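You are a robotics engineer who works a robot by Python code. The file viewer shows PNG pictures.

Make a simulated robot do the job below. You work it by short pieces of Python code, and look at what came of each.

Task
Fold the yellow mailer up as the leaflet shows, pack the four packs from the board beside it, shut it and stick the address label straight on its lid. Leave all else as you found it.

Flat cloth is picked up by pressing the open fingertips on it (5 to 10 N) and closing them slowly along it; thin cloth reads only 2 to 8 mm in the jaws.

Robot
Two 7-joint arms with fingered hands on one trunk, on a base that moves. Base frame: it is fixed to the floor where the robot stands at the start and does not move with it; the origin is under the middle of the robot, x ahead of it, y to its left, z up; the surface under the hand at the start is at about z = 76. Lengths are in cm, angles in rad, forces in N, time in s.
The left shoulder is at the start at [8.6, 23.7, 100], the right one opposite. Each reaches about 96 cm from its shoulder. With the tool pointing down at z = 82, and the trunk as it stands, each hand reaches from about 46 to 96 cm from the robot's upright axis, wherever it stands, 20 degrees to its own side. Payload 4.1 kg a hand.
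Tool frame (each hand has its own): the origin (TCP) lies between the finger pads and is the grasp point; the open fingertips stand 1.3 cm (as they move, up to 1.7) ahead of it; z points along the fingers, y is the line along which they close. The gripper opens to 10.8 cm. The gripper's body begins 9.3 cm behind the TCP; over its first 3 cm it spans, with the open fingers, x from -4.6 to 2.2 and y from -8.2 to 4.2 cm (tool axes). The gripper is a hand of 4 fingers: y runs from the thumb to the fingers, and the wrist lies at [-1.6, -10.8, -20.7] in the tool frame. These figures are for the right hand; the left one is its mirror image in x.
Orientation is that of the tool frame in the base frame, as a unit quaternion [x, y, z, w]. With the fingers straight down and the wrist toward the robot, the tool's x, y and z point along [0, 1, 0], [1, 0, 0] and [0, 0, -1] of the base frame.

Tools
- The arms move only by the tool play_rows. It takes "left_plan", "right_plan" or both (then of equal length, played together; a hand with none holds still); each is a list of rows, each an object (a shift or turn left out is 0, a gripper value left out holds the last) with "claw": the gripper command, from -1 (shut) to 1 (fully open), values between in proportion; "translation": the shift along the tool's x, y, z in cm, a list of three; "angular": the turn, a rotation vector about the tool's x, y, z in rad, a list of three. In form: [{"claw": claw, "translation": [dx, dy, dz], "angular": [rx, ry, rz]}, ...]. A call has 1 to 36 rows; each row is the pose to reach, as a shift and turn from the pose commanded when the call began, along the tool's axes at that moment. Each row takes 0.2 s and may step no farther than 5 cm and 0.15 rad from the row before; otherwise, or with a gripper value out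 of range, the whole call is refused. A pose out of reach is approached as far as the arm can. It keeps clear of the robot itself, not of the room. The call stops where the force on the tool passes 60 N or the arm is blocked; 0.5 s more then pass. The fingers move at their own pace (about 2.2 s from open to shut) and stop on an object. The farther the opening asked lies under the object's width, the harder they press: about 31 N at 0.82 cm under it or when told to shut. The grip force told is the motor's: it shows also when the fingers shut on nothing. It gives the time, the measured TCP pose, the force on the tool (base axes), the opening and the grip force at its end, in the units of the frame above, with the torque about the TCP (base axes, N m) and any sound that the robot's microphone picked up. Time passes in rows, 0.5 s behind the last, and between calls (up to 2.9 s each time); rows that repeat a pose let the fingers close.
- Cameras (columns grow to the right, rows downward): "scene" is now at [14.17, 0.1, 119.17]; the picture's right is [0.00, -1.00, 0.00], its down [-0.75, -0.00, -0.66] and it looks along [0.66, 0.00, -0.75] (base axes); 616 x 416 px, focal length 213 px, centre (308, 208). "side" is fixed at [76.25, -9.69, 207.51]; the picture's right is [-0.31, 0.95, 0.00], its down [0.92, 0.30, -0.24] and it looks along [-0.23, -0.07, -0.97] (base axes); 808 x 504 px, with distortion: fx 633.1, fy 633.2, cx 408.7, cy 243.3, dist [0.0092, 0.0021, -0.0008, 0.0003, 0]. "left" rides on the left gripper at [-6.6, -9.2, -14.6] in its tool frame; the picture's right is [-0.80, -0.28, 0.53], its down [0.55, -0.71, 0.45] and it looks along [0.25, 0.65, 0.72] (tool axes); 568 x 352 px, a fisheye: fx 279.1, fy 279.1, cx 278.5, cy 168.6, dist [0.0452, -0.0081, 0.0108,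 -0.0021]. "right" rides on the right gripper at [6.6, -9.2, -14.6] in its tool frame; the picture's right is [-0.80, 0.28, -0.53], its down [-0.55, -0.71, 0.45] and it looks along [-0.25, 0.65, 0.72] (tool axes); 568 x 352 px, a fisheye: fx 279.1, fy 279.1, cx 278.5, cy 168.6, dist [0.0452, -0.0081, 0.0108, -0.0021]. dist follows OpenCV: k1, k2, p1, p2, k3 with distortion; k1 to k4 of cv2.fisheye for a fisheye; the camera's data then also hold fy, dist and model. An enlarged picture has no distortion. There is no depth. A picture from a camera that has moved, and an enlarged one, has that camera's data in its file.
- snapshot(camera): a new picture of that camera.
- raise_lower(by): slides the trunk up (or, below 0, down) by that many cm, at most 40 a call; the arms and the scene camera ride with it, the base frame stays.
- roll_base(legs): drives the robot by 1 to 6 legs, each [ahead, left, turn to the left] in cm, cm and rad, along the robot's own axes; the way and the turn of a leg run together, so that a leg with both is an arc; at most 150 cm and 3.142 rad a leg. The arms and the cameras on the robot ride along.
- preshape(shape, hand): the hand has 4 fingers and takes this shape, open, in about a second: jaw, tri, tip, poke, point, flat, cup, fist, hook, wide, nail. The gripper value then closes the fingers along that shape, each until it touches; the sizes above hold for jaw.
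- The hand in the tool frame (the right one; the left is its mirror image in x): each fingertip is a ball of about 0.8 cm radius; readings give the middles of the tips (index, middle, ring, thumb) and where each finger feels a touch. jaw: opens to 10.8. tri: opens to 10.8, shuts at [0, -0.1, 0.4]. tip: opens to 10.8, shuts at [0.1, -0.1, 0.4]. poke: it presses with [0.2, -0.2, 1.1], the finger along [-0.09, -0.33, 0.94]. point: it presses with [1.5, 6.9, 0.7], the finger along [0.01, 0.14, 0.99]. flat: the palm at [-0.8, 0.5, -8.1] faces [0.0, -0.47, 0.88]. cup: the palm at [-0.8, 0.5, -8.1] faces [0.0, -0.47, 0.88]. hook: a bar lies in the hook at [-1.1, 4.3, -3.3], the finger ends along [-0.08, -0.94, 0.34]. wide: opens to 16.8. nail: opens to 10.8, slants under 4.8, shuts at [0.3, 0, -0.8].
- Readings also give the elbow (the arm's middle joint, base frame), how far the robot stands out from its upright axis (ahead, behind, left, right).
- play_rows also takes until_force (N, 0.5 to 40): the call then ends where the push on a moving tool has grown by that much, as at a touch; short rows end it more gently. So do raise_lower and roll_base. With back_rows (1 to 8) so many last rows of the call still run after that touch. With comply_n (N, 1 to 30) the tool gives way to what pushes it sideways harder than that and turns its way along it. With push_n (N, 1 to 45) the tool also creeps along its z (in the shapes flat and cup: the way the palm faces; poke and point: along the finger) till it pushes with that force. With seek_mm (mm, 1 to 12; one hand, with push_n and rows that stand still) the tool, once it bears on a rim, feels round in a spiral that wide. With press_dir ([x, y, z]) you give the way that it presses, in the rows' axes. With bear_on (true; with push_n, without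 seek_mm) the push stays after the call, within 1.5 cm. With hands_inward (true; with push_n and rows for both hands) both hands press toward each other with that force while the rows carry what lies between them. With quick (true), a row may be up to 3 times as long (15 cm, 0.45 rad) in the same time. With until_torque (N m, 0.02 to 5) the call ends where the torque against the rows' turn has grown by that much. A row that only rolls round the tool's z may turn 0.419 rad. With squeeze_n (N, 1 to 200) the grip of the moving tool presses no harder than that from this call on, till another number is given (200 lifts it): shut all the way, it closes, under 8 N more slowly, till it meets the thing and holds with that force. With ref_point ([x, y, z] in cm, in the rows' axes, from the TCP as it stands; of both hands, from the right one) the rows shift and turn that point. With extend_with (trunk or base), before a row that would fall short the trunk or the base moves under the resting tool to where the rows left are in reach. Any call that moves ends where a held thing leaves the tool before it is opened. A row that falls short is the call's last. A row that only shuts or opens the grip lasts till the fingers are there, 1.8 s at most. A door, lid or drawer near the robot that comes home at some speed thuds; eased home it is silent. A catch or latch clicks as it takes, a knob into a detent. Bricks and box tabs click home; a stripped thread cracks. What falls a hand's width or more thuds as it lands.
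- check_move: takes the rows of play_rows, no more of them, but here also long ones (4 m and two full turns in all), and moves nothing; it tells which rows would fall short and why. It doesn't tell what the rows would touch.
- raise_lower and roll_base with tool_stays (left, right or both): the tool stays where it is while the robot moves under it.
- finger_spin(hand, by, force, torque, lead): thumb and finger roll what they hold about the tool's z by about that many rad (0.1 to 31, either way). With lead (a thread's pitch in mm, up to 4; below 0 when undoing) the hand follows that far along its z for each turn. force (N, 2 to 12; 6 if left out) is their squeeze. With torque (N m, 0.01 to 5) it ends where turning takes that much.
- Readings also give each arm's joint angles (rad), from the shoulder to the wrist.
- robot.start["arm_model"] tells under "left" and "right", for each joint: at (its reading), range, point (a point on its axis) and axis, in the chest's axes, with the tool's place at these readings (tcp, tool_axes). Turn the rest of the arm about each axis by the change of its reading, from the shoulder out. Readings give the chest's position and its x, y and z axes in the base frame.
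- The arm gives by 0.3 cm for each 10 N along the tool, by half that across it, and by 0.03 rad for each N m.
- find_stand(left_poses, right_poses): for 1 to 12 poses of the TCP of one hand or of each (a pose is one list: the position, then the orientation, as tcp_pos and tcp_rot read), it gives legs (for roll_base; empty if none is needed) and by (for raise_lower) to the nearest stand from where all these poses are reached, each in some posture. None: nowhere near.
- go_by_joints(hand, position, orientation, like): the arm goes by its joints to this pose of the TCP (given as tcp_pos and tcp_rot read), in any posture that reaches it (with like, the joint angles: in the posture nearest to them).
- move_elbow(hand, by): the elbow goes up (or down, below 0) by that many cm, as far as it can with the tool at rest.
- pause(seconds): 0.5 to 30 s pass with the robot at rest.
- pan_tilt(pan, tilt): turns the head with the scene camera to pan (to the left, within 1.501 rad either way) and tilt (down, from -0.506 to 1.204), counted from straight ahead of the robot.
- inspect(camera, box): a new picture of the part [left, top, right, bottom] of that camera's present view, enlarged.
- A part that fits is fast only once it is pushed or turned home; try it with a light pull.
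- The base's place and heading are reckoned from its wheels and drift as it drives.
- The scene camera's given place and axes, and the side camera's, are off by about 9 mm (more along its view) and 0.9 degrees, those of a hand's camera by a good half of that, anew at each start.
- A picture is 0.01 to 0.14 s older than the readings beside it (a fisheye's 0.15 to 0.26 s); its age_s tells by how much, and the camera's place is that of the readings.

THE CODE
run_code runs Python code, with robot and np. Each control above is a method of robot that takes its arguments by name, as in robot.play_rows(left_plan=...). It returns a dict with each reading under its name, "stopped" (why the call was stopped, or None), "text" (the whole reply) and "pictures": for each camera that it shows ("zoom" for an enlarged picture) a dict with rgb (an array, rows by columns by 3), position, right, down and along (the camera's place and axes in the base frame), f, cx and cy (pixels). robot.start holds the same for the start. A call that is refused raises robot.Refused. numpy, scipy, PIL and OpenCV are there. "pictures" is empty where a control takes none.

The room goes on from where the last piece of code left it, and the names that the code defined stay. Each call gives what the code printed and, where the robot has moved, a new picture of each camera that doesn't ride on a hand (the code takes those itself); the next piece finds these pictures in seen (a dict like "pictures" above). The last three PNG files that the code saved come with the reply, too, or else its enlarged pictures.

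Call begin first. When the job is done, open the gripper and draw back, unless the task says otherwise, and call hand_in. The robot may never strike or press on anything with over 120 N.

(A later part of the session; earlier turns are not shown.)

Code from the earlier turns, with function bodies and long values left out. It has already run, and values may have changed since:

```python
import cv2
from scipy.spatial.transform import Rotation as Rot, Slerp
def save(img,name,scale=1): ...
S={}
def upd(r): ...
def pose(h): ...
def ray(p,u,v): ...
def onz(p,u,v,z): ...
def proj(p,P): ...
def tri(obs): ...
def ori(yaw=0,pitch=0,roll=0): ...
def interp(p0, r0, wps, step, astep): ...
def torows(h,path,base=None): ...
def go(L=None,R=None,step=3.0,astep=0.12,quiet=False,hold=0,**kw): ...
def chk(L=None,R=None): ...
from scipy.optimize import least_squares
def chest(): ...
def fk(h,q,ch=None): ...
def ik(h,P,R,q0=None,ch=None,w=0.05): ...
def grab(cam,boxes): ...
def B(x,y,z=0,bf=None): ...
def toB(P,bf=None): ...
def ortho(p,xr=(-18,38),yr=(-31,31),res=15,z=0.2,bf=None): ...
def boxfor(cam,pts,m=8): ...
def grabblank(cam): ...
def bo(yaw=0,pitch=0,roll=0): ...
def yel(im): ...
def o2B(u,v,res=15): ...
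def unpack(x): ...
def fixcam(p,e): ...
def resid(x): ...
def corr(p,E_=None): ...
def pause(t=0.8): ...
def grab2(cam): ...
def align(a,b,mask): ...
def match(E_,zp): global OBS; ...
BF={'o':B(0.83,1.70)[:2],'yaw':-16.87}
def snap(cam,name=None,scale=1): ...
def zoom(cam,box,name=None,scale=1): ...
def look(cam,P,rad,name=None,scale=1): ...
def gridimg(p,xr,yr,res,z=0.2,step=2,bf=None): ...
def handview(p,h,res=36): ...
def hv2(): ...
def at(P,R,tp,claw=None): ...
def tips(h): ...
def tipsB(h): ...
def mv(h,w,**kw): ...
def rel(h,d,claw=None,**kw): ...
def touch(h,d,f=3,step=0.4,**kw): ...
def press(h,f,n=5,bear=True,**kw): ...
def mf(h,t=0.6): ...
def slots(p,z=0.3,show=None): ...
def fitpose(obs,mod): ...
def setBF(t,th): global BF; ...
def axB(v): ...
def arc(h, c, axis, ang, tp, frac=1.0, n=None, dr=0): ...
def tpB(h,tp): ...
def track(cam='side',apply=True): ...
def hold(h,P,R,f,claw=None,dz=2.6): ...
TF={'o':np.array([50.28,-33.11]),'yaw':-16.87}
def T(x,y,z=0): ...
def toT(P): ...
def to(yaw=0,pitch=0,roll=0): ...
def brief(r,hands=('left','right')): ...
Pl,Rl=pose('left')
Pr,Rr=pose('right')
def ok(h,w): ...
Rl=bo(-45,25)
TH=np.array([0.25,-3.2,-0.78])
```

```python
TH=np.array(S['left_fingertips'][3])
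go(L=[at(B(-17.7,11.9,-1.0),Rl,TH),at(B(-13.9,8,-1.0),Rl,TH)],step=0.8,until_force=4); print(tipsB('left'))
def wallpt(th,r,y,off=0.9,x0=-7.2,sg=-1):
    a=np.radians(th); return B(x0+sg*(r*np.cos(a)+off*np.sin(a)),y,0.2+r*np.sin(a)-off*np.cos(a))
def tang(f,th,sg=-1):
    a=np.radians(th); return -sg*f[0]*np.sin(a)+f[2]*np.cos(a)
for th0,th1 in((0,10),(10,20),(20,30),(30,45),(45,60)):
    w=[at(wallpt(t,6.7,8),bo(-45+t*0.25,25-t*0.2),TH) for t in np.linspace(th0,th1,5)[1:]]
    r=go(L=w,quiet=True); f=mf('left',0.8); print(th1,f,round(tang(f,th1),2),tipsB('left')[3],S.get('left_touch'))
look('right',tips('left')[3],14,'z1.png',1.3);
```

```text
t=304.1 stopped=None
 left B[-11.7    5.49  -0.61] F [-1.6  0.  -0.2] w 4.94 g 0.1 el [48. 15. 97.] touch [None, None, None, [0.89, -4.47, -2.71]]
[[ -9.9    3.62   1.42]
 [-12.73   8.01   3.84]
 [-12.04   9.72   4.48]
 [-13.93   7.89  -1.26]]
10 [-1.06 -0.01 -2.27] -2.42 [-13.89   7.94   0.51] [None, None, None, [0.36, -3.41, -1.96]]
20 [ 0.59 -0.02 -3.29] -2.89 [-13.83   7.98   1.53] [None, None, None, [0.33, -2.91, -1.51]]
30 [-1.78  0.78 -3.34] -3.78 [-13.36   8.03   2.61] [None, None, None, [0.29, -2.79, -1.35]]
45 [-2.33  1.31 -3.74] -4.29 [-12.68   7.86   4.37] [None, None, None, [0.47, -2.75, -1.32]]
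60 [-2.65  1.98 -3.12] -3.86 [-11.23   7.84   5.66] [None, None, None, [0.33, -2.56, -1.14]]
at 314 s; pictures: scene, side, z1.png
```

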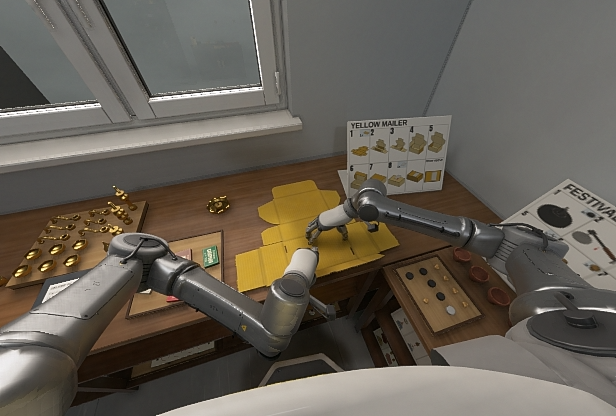

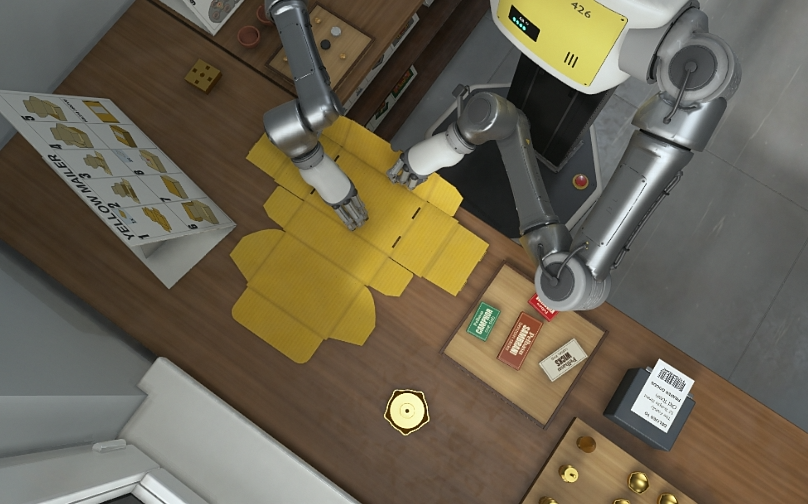

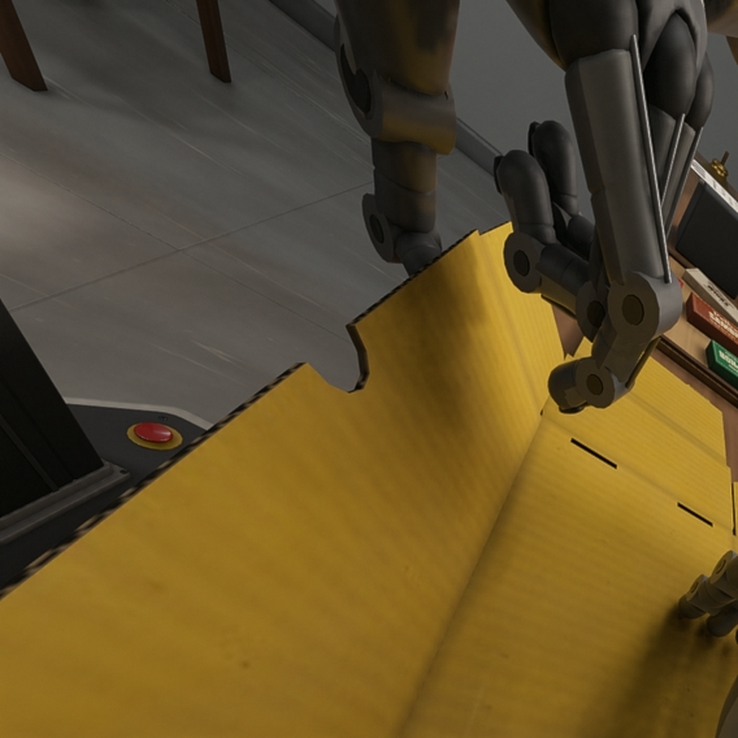

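```python
def Hm(Rm=None,t=(0,0,0)):
    M=np.eye(4); M[:3,3]=t
    if Rm is not None: M[:3,:3]=Rm
    return M
def hinge(p,axis,ang):
    Rm=Rot.from_rotvec(np.array(axis,float)*np.radians(ang)).as_matrix(); p=np.array([p[0],p[1],0.0]); return Hm(Rm,p-Rm@p)
POLY={'base':[(-7.2,-11.35),(7.2,-11.35),(7.2,11.35),(-7.2,11.35)],
 'F':[(-7.2,-11.05),(-15.05,-11.05),(-15.05,-1.1),(-14.3,-0.8),(-13.95,0),(-14.3,0.8),(-15.05,1.1),(-15.05,11.05),(-7.2,11.05)],
 'K':[(7.2,-11.05),(15.05,-11.05),(15.05,11.05),(7.2,11.05)],
 'lid':[(15.05,-10.25),(29.05,-10.25),(29.05,10.25),(15.05,10.25)],
 'tuck':[(29.05,-9.8),(34,-9.8),(35.6,-9.1),(36.3,-7.6),(36.3,7.6),(35.6,9.1),(34,9.8),(29.05,9.8)]}
for s_,sg in(('L',1),('R',-1)):
    for w_,sx in(('F',-1),('K',1)):
        POLY['e'+w_+s_]=[(sx*x,sg*y) for x,y in[(7.55,11.05),(7.55,17.4),(7.9,17.75),(13.25,17.75),(14.55,15.3),(14.85,11.05)]]
    POLY['s'+s_]=[(x,sg*y) for x,y in[(-7.35,11.35),(-7.35,19.25),(7.35,19.25),(7.35,11.35)]]
    POLY['r'+s_]=[(x,sg*y) for x,y in[(-6.95,19.25),(-6.95,19.85),(6.95,19.85),(6.95,19.25)]]
    POLY['i'+s_]=[(x,sg*y) for x,y in[(-6.95,19.85),(-6.63,27.5),(-5.2,27.5),(-5,27.8),(-2.6,27.8),(-2.4,27.5),(2.4,27.5),(2.6,27.8),(5,27.8),(5.2,27.5),(6.63,27.5),(6.95,19.85)]]
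    POLY['w'+s_]=[(x,sg*y) for x,y in[(15.35,10.25),(15.6,11.9),(16.8,13.8),(18.8,15.6),(21.2,17.15),(26,17.15),(28.4,10.25)]]
ANG={k:0.0 for k in POLY if k!='base'}
def frames(A):
    M={'base':np.eye(4)}
    M['F']=hinge((-7.2,0),(0,1,0),A['F']); M['K']=hinge((7.2,0),(0,-1,0),A['K'])
    M['lid']=M['K']@hinge((15.05,0),(0,-1,0),A['lid']); M['tuck']=M['lid']@hinge((29.05,0),(0,-1,0),A['tuck'])
    for s_,sg in(('L',1),('R',-1)):
        for w_ in'FK': M['e'+w_+s_]=M[w_]@hinge((0,sg*11.05),(sg,0,0),A['e'+w_+s_])
        M['s'+s_]=hinge((0,sg*11.35),(sg,0,0),A['s'+s_]); M['r'+s_]=M['s'+s_]@hinge((0,sg*19.25),(sg,0,0),A['r'+s_]); M['i'+s_]=M['r'+s_]@hinge((0,sg*19.85),(sg,0,0),A['i'+s_])
        M['w'+s_]=M['lid']@hinge((0,sg*10.25),(sg,0,0),A['w'+s_])
    return M
ZM=0.2
def mpt(k,x,y,n=0,A=None,bf=None):
    # point of panel k at flat coordinates (x,y), n cm off its inner face
    q=frames(A or ANG)[k]@np.array([x,y,n,1.0]); return B(q[0],q[1],q[2]+ZM,bf)
def overlay(p,A=None,scale=1.5,bf=None,only=None):
    A=A or ANG; M=frames(A); im=np.ascontiguousarray(cv2.resize(p['rgb'],None,fx=scale,fy=scale,interpolation=cv2.INTER_CUBIC))
    im=np.clip(255*(im/255.)**0.8,0,255).astype(np.uint8)
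    for k,pl in POLY.items():
        if only and k not in only: continue
        q=(M[k]@np.array([[x,y,0,1.] for x,y in pl]).T).T
        W=np.array([B(a,b,c+ZM,bf) for a,b,c,_ in q])
        for a,b in zip(W,np.roll(W,-1,0)):
            seg=a+(b-a)*np.linspace(0,1,8)[:,None]
            if ((seg-p['position'])@p['along']).min()<1: continue
            uv=(proj(p,seg)+0.5)*scale-0.5
            if np.abs(uv).max()>1e4: continue
            cv2.polylines(im,[np.round(uv*16).astype(np.int32)],False,(0,60,255),1,cv2.LINE_AA,4)
    return im
def fitang(k,obs,keys=None):
    # obs: list of (picture,u,v,panel,x,y)
    keys=keys or [k]
    def f(a):
        A=dict(ANG); A.update(zip(keys,a)); return np.concatenate([proj(p,mpt(pk,x,y,0,A))[0]-[u,v] for p,u,v,pk,x,y in obs])
    s=least_squares(f,[ANG[q] for q in keys]); ANG.update(zip(keys,map(float,s.x))); print(dict(zip(keys,s.x.round(1))),s.fun.round(1))
def Rw(t): return bo(-45+min(t,100)*0.25,25-min(t,100)*0.15-3)
for th0,th1 in((60,75),(75,90),(90,100)):
    w=[at(wallpt(t,6.7,8),Rw(t),TH) for t in np.linspace(th0,th1,5)[1:]]
    r=go(L=w,quiet=True); f=mf('left',0.8); print(th1,f,round(tang(f,th1),2),tipsB('left')[3],S.get('left_touch'))
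ANG['F']=100; p1=look('right',B(-8,3,5),12); im1=overlay(p1,scale=1.4)
for th0,th1 in((100,90),(90,80),(80,70),(70,60),(60,45)):
    w=[at(wallpt(t,6.7,8),Rw(t),TH) for t in np.linspace(th0,th1,4)[1:]]
    r=go(L=w,quiet=True); f=mf('left',0.8); print(th1,f,round(tang(f,th1),2),tipsB('left')[3],S.get('left_touch'))
    if not S.get('left_touch') or abs(tang(f,th1))<0.3: break
ANG['F']=70; p2=look('right',B(-8,3,5),12); save(np.hstack([im1,overlay(p2,scale=1.4)]),'o1.png')
```

```text
75 [-3.06  0.13 -2.7 ] -3.65 [-9.91  7.99  6.22] [None, None, None, [0.4, -2.62, -1.02]]
90 [-3.28  0.54 -2.33] -3.28 [-7.79  7.93  7.11] [None, None, None, [0.6, -2.54, -0.47]]
100 [-3.21 -0.81  0.  ] -3.16 [-7.01  7.89  7.03] [None, None, None, [0.57, -2.69, -0.2]]
90 [-1.34  0.63  0.44] -1.34 [-7.87  7.96  6.86] [None, None, None, [0.44, -2.54, -0.68]]
80 [-0.72 -0.05 -0.15] -0.74 [-9.21  7.92  6.63] [None, None, None, [0.47, -2.47, -0.89]]
70 [ 0.03 -0.25 -0.27] -0.07 [-10.38   8.07   6.29] [None, None, None, [0.47, -2.47, -0.89]]
at 326 s; pictures: scene, side, o1.png
```

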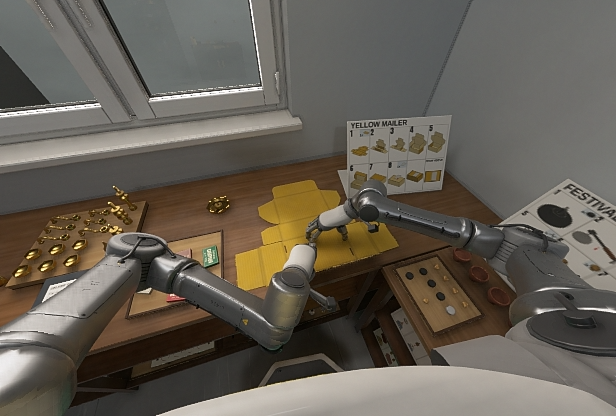

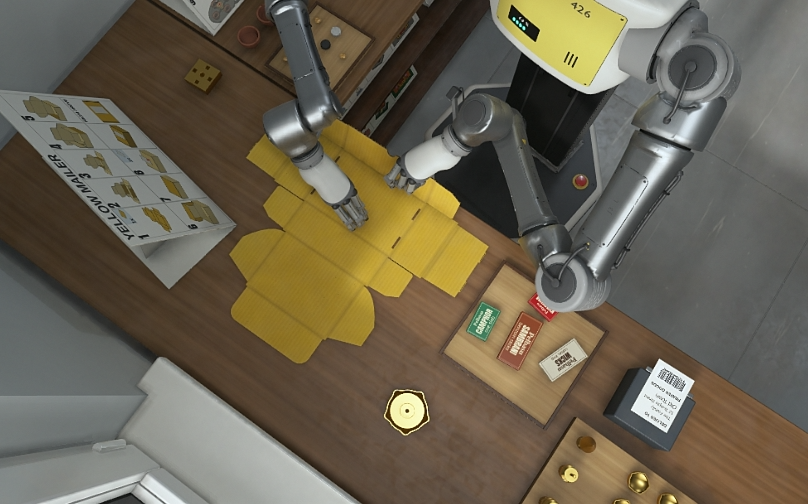

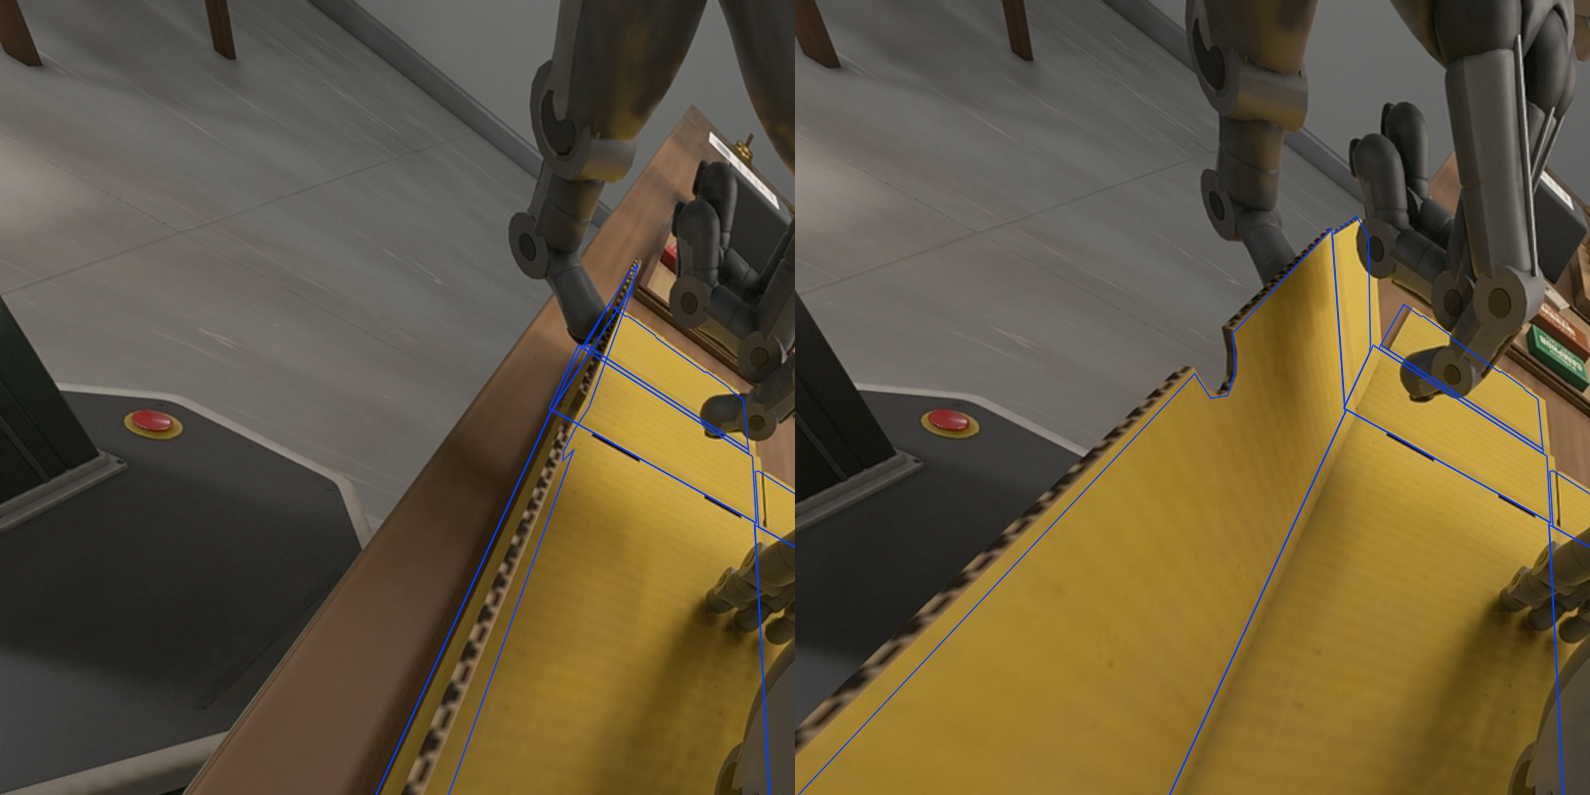

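```python
def upd(r):
    if 'left_tcp_pos' in r:
        for k in('left_touch','right_touch'): S[k]=None
    for k,v in r.items():
        if k not in('pictures','text'): S[k]=v
    return r
for th0,th1 in((70,100),(100,112),(112,123)):
    w=[at(wallpt(t,6.7,8),Rw(t),TH) for t in np.linspace(th0,th1,6)[1:]]
    r=go(L=w,quiet=True); f=mf('left',0.8); print(th1,f,round(tang(f,th1),2),tipsB('left')[3],S.get('left_touch'))
ANG['F']=120; p1=look('right',B(-6,3,5),12); im1=overlay(p1,scale=1.4)
go(L=[at(wallpt(t,6.7,8),Rw(t),TH) for t in np.linspace(123,72,11)[1:]],quiet=True); pause(1)
ANG['F']=88; p2=look('right',B(-6,3,5),12); pause(8); p3=look('right',B(-6,3,5),12); save(np.hstack([im1,overlay(p2,scale=1.4)]),'o1.png'); save(overlay(p3,scale=1.4),'o2.png')
track(apply=False)
```

```text
100 [-2.58 -0.58  0.75] -2.67 [-7.03  7.99  6.65] [None, None, None, [0.56, -2.75, -0.26]]
112 [-3.37  0.73 -0.42] -2.96 [-5.56  7.94  6.83] [None, None, None, [0.63, -2.81, -0.02]]
123 [-3.53 -0.24  0.65] -3.32 [-4.38  7.94  6.41] [None, None, None, [0.65, -2.77, -0.02]]
track 2 [0.22 0.2 ] -0.62 0.04
at 344 s; pictures: scene, side, o1.png, o2.png
```

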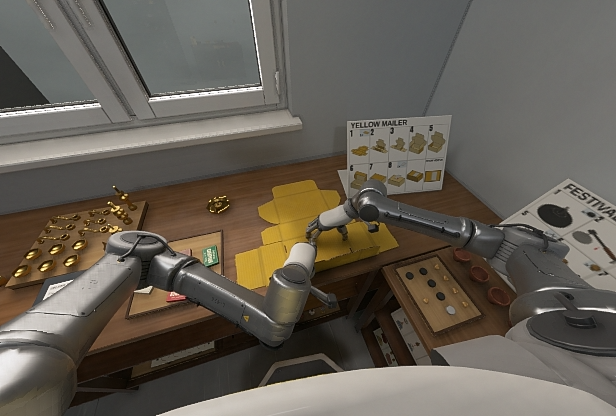

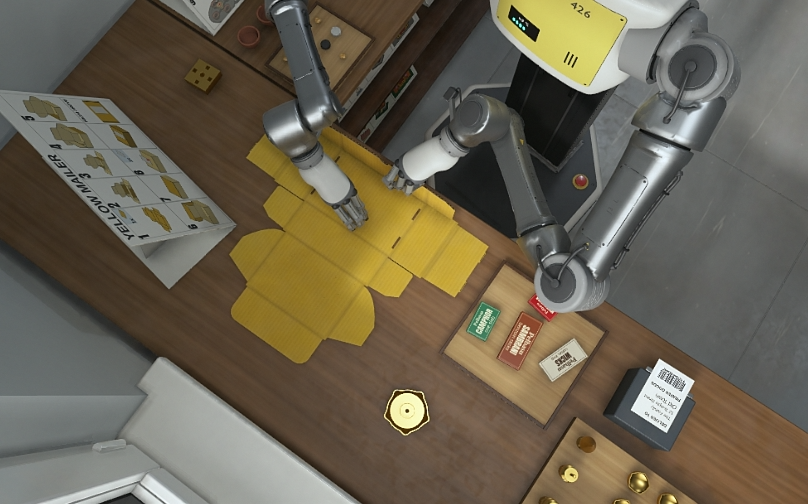

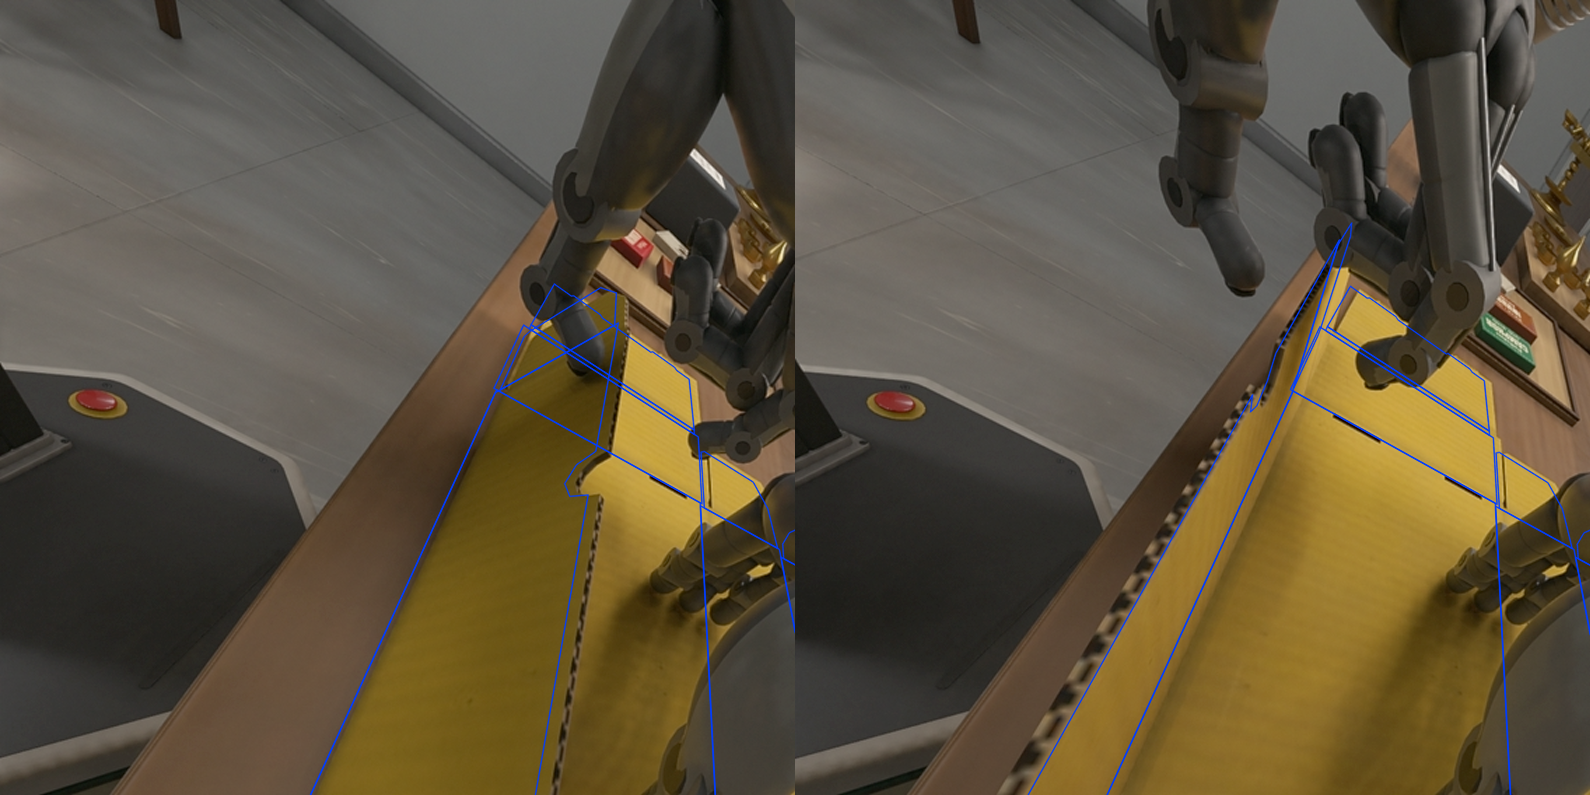

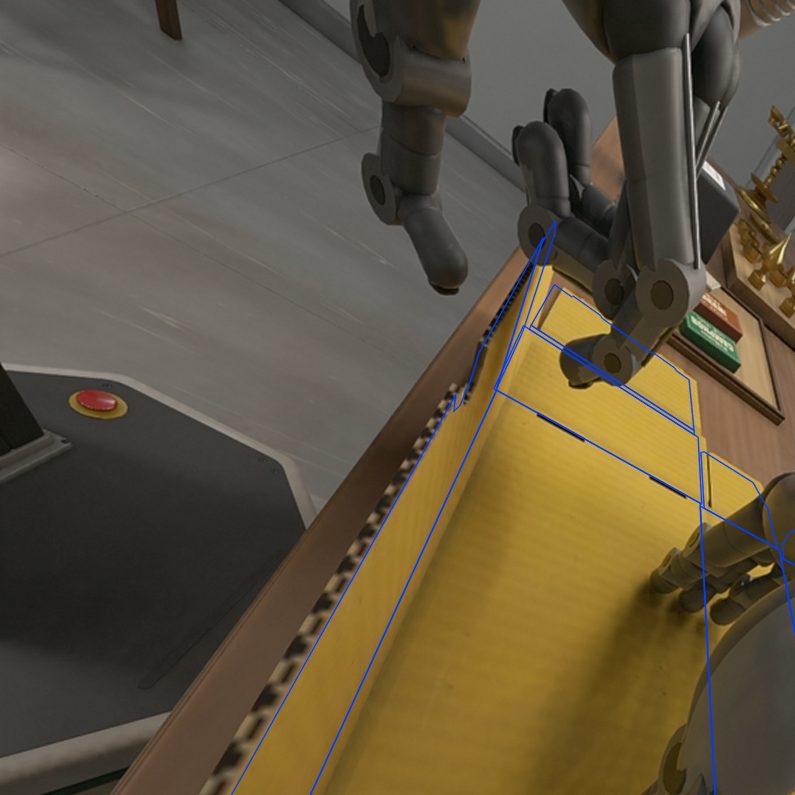

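```python
ANG['F']=85
go(L=[(pose('left')[0]+[0,0,5],None),(B(0,32,18),bo(-60,12))],quiet=True)
rel('right',(0,0,10),quiet=True); pause(0.5); track()
for yaw in(0,15):
  for p_ in(5,-5,-15):
    print(yaw,p_,ok('right',(B(-7.7,5,6),bo(yaw,p_))))
print(toT(B(0,0)),BF['yaw']-TF['yaw'])
```

```text
track 2 [0.29 0.18] -0.24 0.04
0 5 True
0 -5 True
0 -15 True
15 5 True
15 -5 True
15 -15 True
[-10.15  -0.01   0.  ] 1.2334773767896507
at 350 s; pictures: scene, side, 536_zoom.png
```

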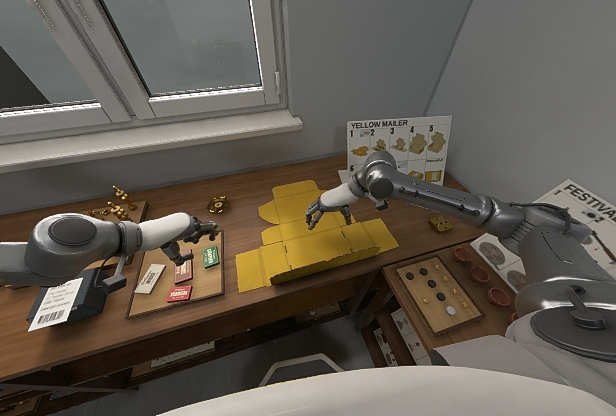

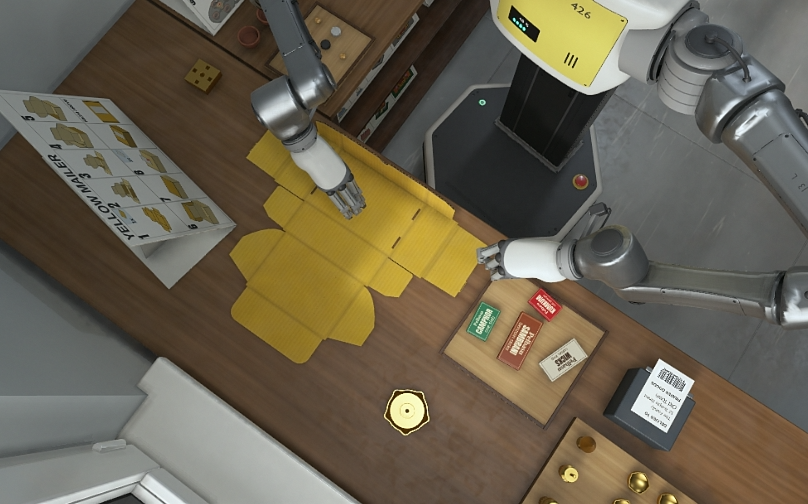

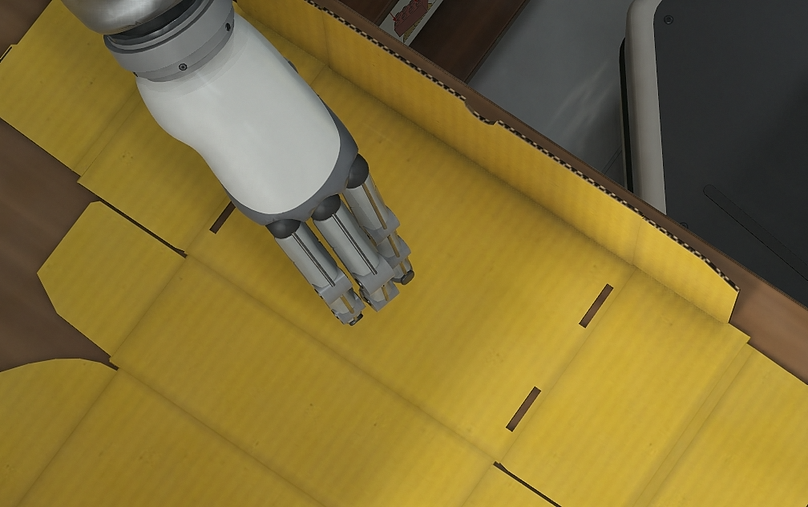

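```python
Rr=bo(0,5)
go(R=[(B(-4,2,14),bo(30,3),0.0),(B(-8.2,5.5,12),Rr,-0.1),(B(-7.75,5.5,5.8),Rr,-0.1)],step=2)
r=go(R=(None,None,-1),hold=2,squeeze_n=10); print(S['right_fingertips'],mf('right'))
P,R=pose('right'); d=T(6.5,0.8)-T(0,0)
r=go(R=[(P+[0,0,0.4],R),(P+d+[0,0,0.4],R)],step=0.8); pause(0.5)
setBF((6.5,0.65),0); track(); print(toT(B(0,0)),BF['yaw']-TF['yaw'])
upd(robot.preshape(shape='flat',hand='left')); pause(0.5); print(S['left_fingertips'])
```

```text
t=354.2 stopped=None
 right B[-7.98  5.42  5.87] F [ 0.  -0.7  0.5] w 4.91 g 0.0 el [ -4. -26.  81.]
t=357.1 stopped=None
 right B[-7.99  5.43  5.86] F [0.5 0.6 0.7] w 0.01 g 10.0 el [ -4. -26.  81.] touch [[0.78, -0.22, 0.47], [-0.87, -0.12, 0.47], [-2.7, -0.19, 0.15], [0.09, -0.52, 0.26]]
[[0.7, 0.42, 0.45], [-0.9, 0.44, 0.32], [-2.69, 0.37, -0.06], [0.13, -1.1, 0.31]] [0.41 0.09 0.28]
t=360.4 stopped=None
 right B[-1.39  6.13  6.27] F [ 0.2 -0.3 -0.6] w 0.01 g 10.1 el [  3. -33.  83.] touch [[0.79, -0.16, 0.54], [-0.97, -0.24, 0.42], [-2.73, -0.37, -0.03], [-0.07, -0.49, 0.25]]
track 4 [-1.18 -0.6 ] -3.84 0.08
[-4.83  0.15  0.  ] -2.60351983199374
[[-1.33, 10.42, -2.7], [1.22, 11.38, -2.09], [3.53, 10.39, -2.6], [-1.36, 5.38, -3.1]]
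at 362 s; pictures: scene, side, 550_zoom.png
```

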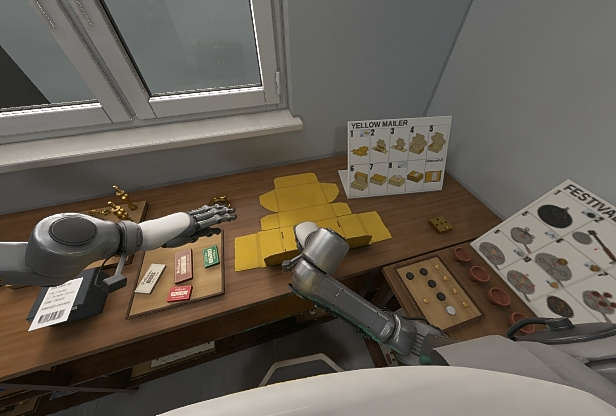

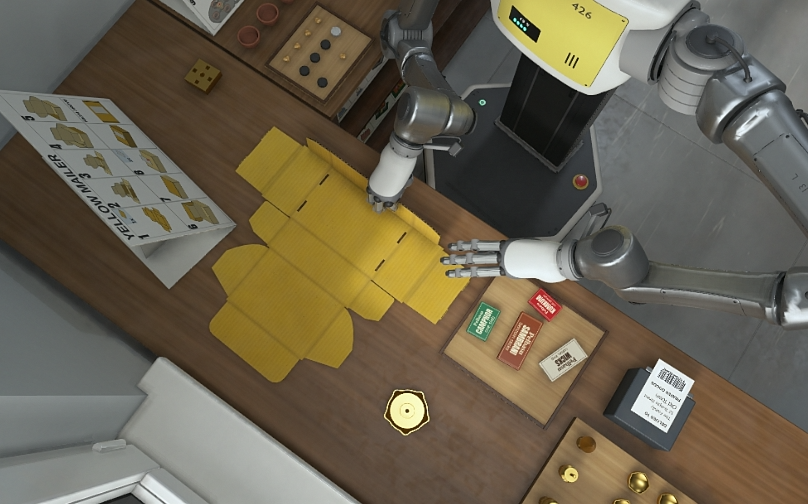

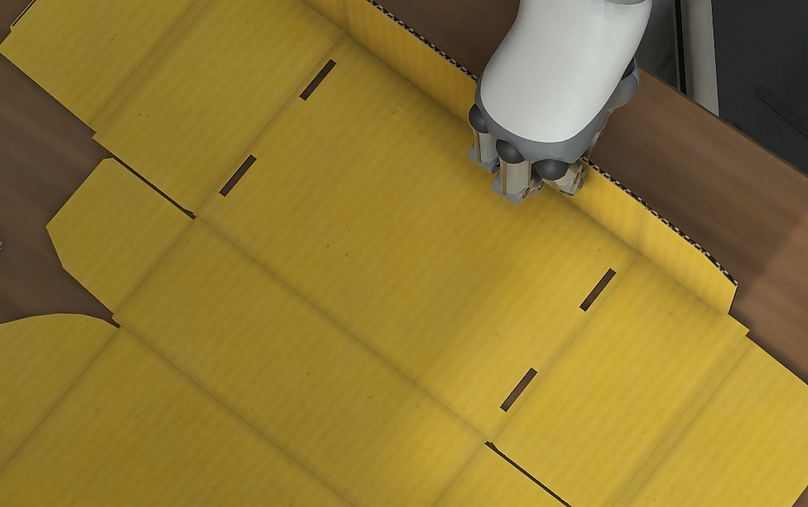

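```python
r=upd(robot.move_elbow(hand='right',by=18)); brief(r,('right',)); print(S['right_joint angles'])
def rigid(h,c,ax,ang,n=6,shift=(0,0,0)):
    P,R=pose(h); ax=np.array(ax,float)/np.linalg.norm(ax); out=[]
    for i in range(1,n+1):
        Q=Rot.from_rotvec(ax*np.radians(ang)*i/n); out.append((c+Q.apply(P-c)+np.array(shift)*i/n,Q*R))
    return out
PINCH0=pose('right')
c0=B(6.6,-27.5); ax=B(36,-8)-c0
r=go(R=rigid('right',c0,ax,9,8)); pause(0.8); print(mf('right'))
look('left',B(18,15,2),16,'z1.png',1.5);
```

```text
t=363.9 stopped=None
 right B[-7.24  5.58  6.19] F [-0.2 -0.7 -1.5] w 0.01 g 9.9 el [ 15. -53. 100.] touch [[0.79, -0.09, 0.46], [-0.99, -0.18, 0.42], [-2.74, -0.38, -0.08], [0.1, -0.53, 0.27]]
[0.808, 0.709, -1.499, 2.354, 0.082, -1.641, 1.641]
t=366.0 stopped=None
 right B[-6.25  4.43 11.67] F [ 0.2 -0.4 -0.9] w 0.01 g 9.9 el [ 14. -56. 104.] touch [[0.85, -0.13, 0.45], [-1.01, -0.2, 0.26], [-2.67, -0.27, 0.02], [-0.06, -0.53, 0.33]]
[-0.06  0.2  -0.36]
at 367 s; pictures: scene, side, z1.png
```

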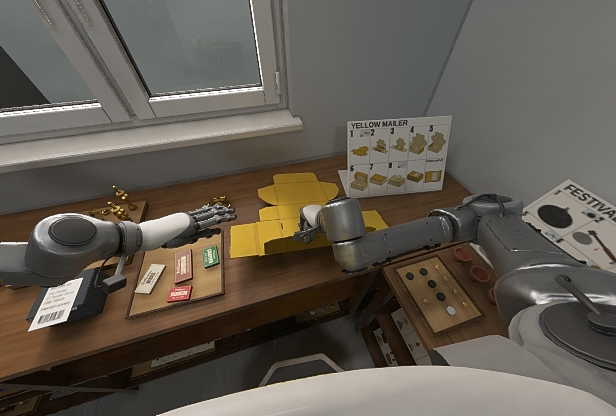

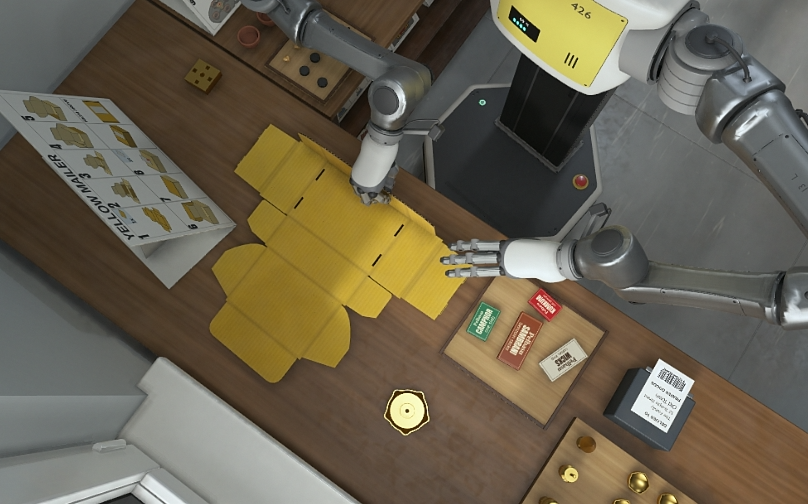

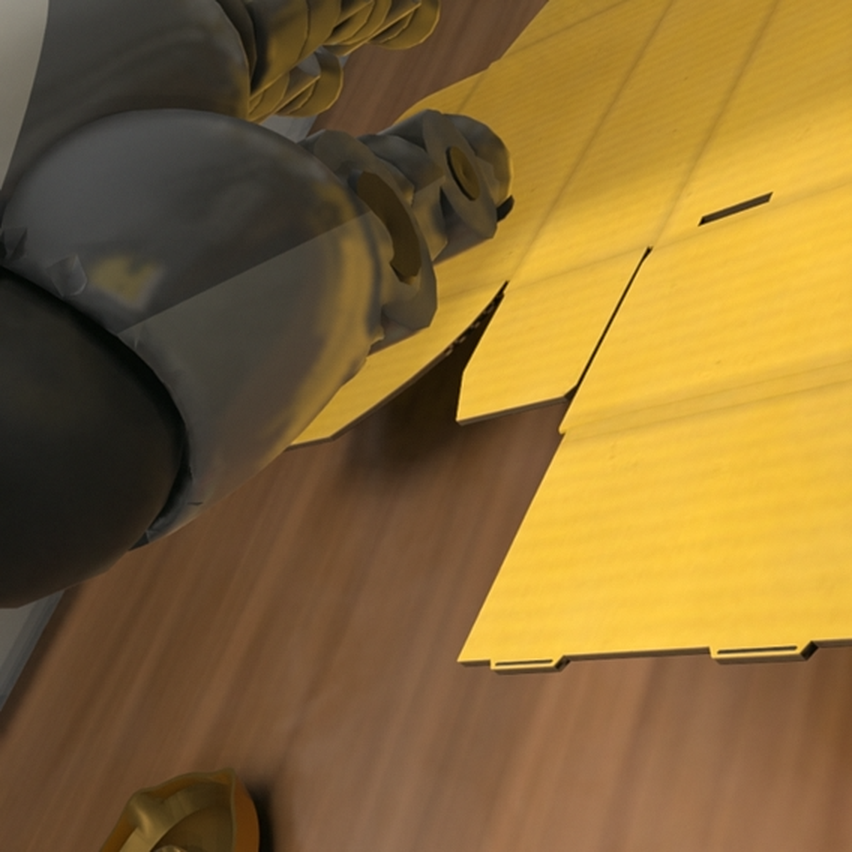

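```python
pa=look('side',B(20,14,4),14); pb=look('scene',B(20,14,4),14)
def mark(p,pts,scale=1,gamma=0.8):
    im=np.ascontiguousarray(cv2.resize(p['rgb'],None,fx=scale,fy=scale,interpolation=cv2.INTER_CUBIC)); im=np.clip(255*(im/255.)**gamma,0,255).astype(np.uint8)
    for i,uv in enumerate(proj(p,pts)):
        c=tuple(int(x) for x in (uv+0.5)*scale); cv2.circle(im,c,3,(0,60,255),1); cv2.putText(im,str(i),(c[0]+4,c[1]-4),0,0.4,(0,60,255),1)
    return im
Q=Rot.from_rotvec(ax/np.linalg.norm(ax)*np.radians(9))
pp=[c0+Q.apply(B(x,y,0.2)-c0) for x,y in[(21.2,17.15),(26,17.15),(13.25,17.75),(6.63,27.5)]]; print(toB(np.array(pp)))
save(mark(pa,pp),'z1.png'); save(mark(pb,pp),'z2.png')
```

```text
[[21.42 16.82  4.76]
 [26.2  16.85  4.34]
 [13.5  17.37  5.52]
 [ 6.96 27.    7.37]]
at 367 s; pictures: z1.png, z2.png
```

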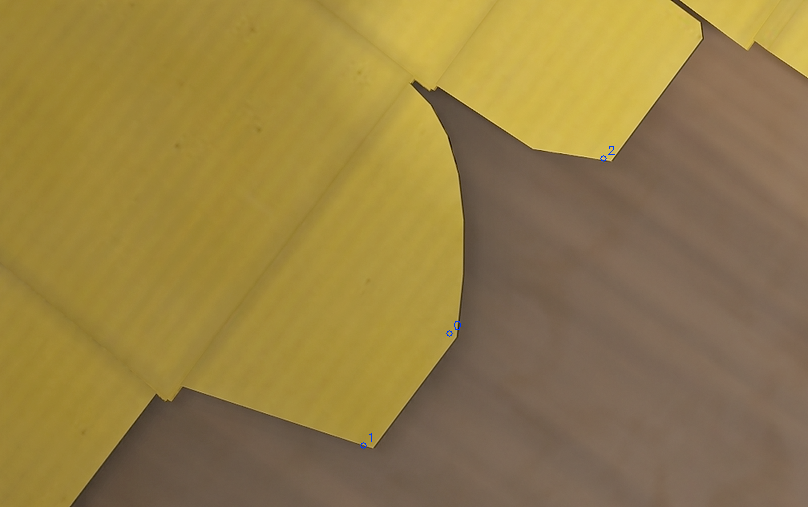

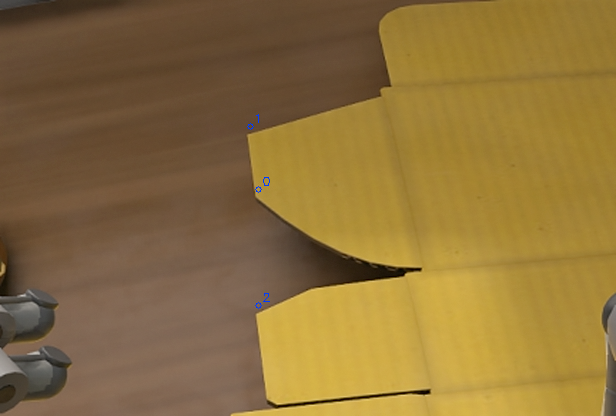

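```python
for a,b in(((457,338),(256,198)),((374,448),(247,135)),((612,161),(256,315))):
    X,e=tri([(pa,*a),(pb,*b)]); print(toB(X),e)
print('diya',toB(T(20.5,32.5)))
FL=np.array(S['left_fingertips'][0])
Rl=bo(-75,12)
w=[at(B(17,24,14),Rl,FL),at(B(20,21.5,4.5),Rl,FL),at(B(20.3,20.3,1.7),Rl,FL),at(B(21.8,14.8,1.7),Rl,FL)]
if ok('left',w):
    go(L=w[:2],step=2); go(L=w[2:],step=0.8,until_force=3); pause(0.6); print(tipsB('left'))
look('scene',B(20,20,3),16,'z1.png',2);
```

```text
[21.38 17.05  4.21] [0.05131336863743785, 0.05131336863744359]
[26.04 17.11  3.94] [0.045726406440117495, 0.04572640644012412]
[13.36 17.59  5.07] [0.045756522172893, 0.045756522172892965]
diya [23.84 33.46  0.  ]
t=372.5 stopped=None
 left B[18.84 31.11 -0.04] F [-0.2  0.7 -0.5] w 10.39 g 0.1 el [ 53.  26. 108.]
t=376.6 stopped=None
 left B[20.63 24.48 -3.15] F [-0.5  0.5  3. ] w 10.39 g 0.1 el [ 53.  19. 105.] touch [None, None, None, [-1.86, 5.48, -2.05]]
[[21.76 14.86  1.68]
 [24.5  14.47  1.3 ]
 [26.47 16.09  1.59]
 [20.4  19.67  1.01]]
at 377 s; pictures: scene, side, z1.png
```

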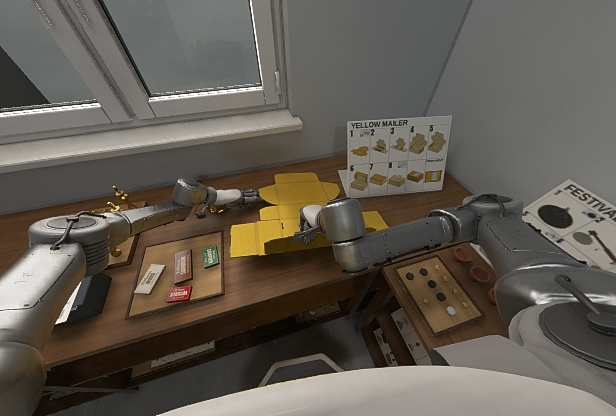

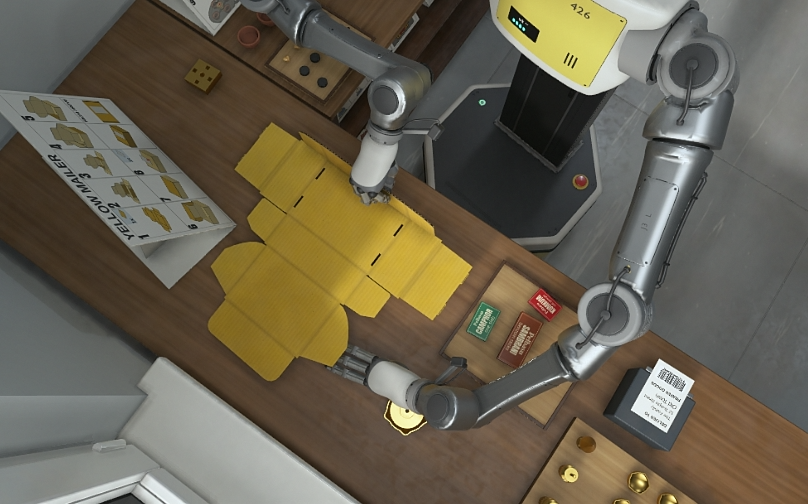

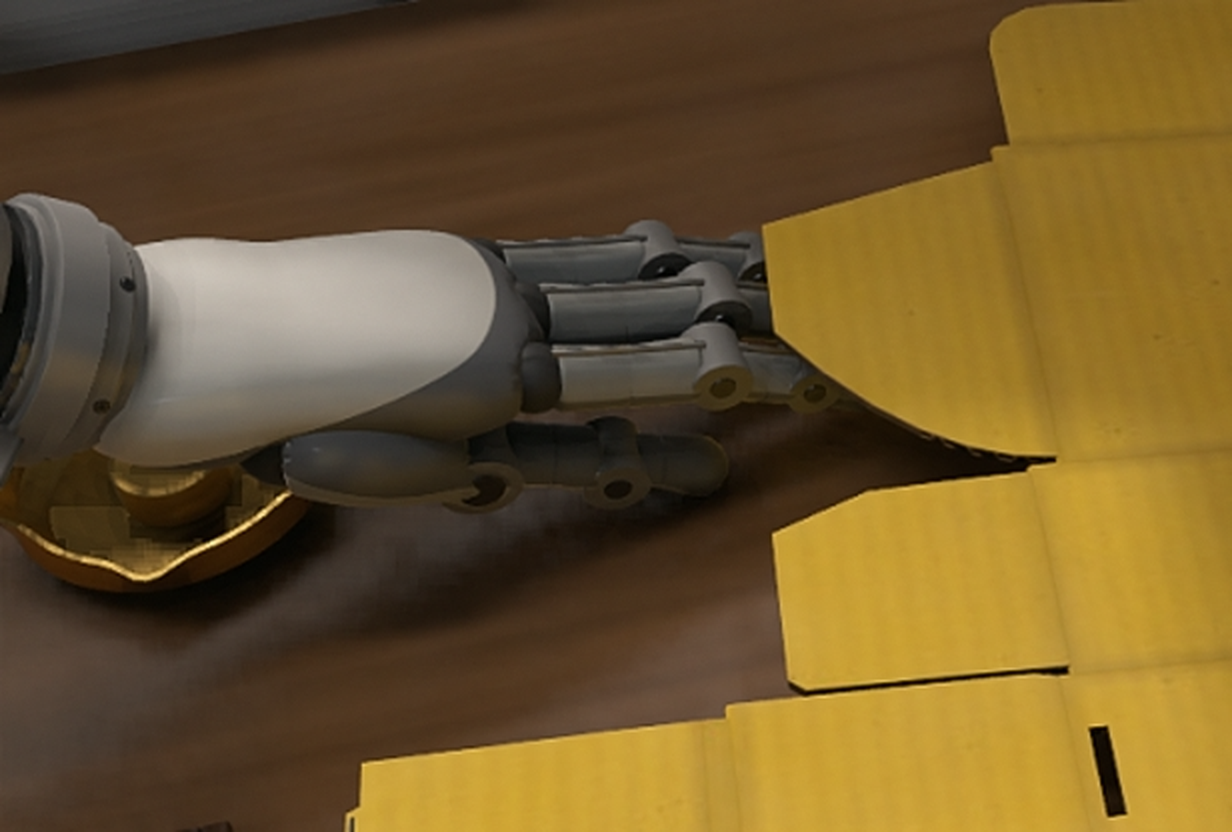

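```python
rel('left',(0,-0.3,0.35),quiet=True)
r=go(R=rigid('right',c0,ax,-7,6)); print(mf('left'),mf('right'))
go(R=(None,None,0.0),quiet=True); pause(0.6)
pa=look('side',B(0,0,1),26); print(slots(pa,z=1.0))
Rr=bo(0,-3)
go(R=[(B(-7.6,5.5,7),Rr,1.0)],quiet=True,hold=3)
go(R=(B(-7.0,5.5,4.2),Rr),step=1,quiet=True)
r=touch('right',(0,0,-3.4),14,0.25); print(mf('right'),mf('left'),tipsB('right'))
look('scene',B(10,12,3),24,'z1.png',2);
```

```text
t=379.7 stopped=None
 right B[-6.97  5.37  7.49] F [ 0.7 -0.4 -1.6] w 0.01 g 10.5 el [ 15. -54. 101.] touch [[0.96, -0.37, 0.4], None, None, [-0.02, -0.7, 0.34]]
[ 0.02 -0.1  -0.47] [-0.01 -0.17 -0.18]
[[  4.15  10.25]
 [  3.25 -11.16]
 [ -3.24  10.67]
 [ -4.15 -10.66]]
t=389.9 stopped=stopped in row 14 (right hand): the force on the tool changed by as much as was asked; the commanded pose now 
 right B[-6.79  5.47  1.79] F [-0.2 -1.7  4.5] w 10.42 g 0.1 el [ 15. -52.  98.] touch [None, [-1.27, 6.58, 1.31], None, None]
[ 0.39 -0.49  4.97] [-0.18  0.04  0.21] [[ -0.85   6.32   1.18]
 [ -0.56   4.44   1.14]
 [ -0.62   2.71   1.55]
 [-12.91   4.8    1.78]]
at 391 s; pictures: scene, side, z1.png
```

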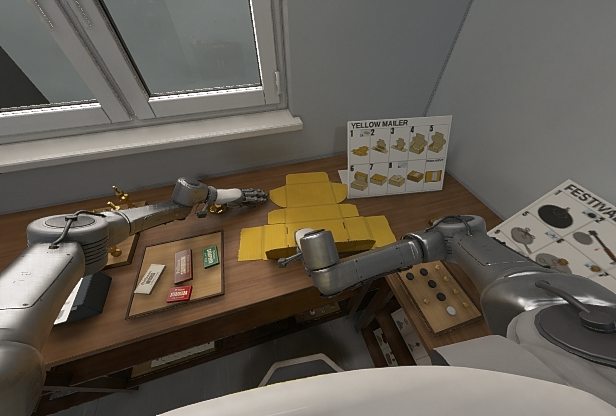

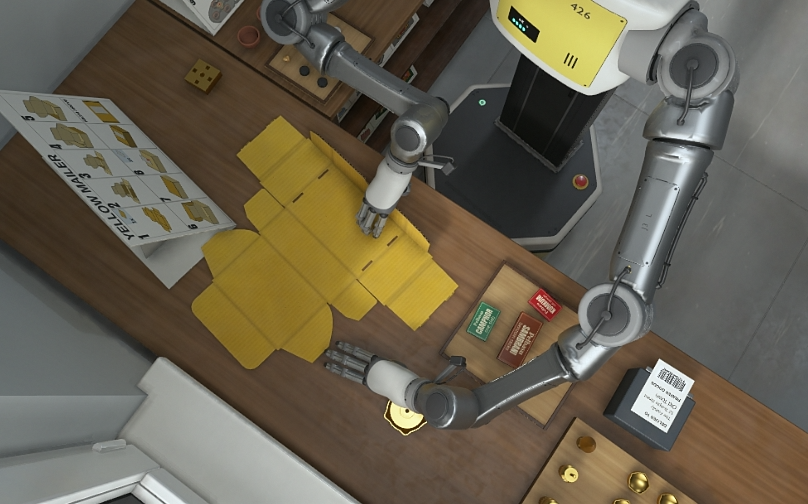

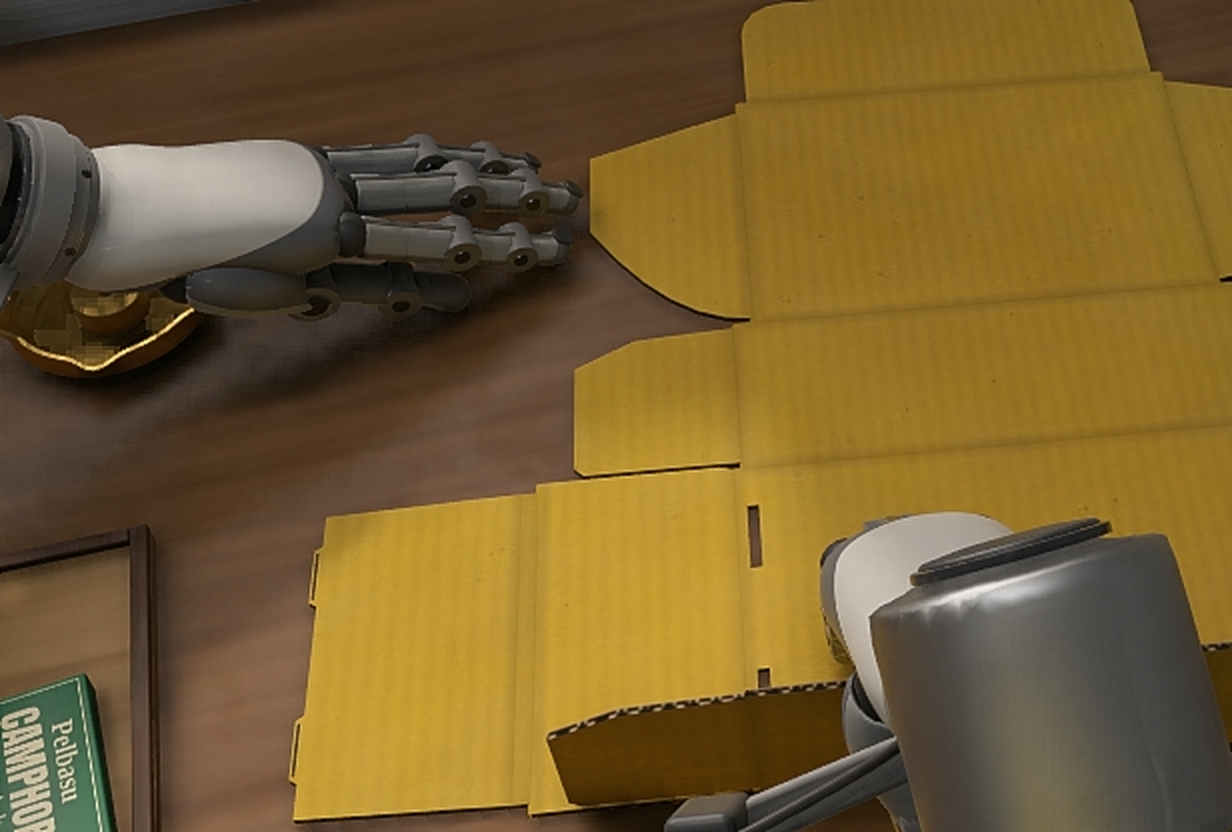

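```python
rel('left',(-2,3,9),quiet=True)
rel('right',(0,0,4),quiet=True); pause(0.6)
setBF((0.3,-0.8),-7); track(); print(toT(B(0,0)),BF['yaw']-TF['yaw'])
pa=look('side',T(12,-19),16); save(gridimg(pa,(-2,30),(-34,-6),28,z=0.1,bf=TF),'o1.png')
look('scene',T(10,-19),10,'z1.png',1.6);
```

```text
track 4 [ 0.22 -0.7 ] 0.04 0.07
[-4.47 -1.38  0.  ] -9.563250113473913
at 394 s; pictures: scene, side, o1.png, z1.png
```

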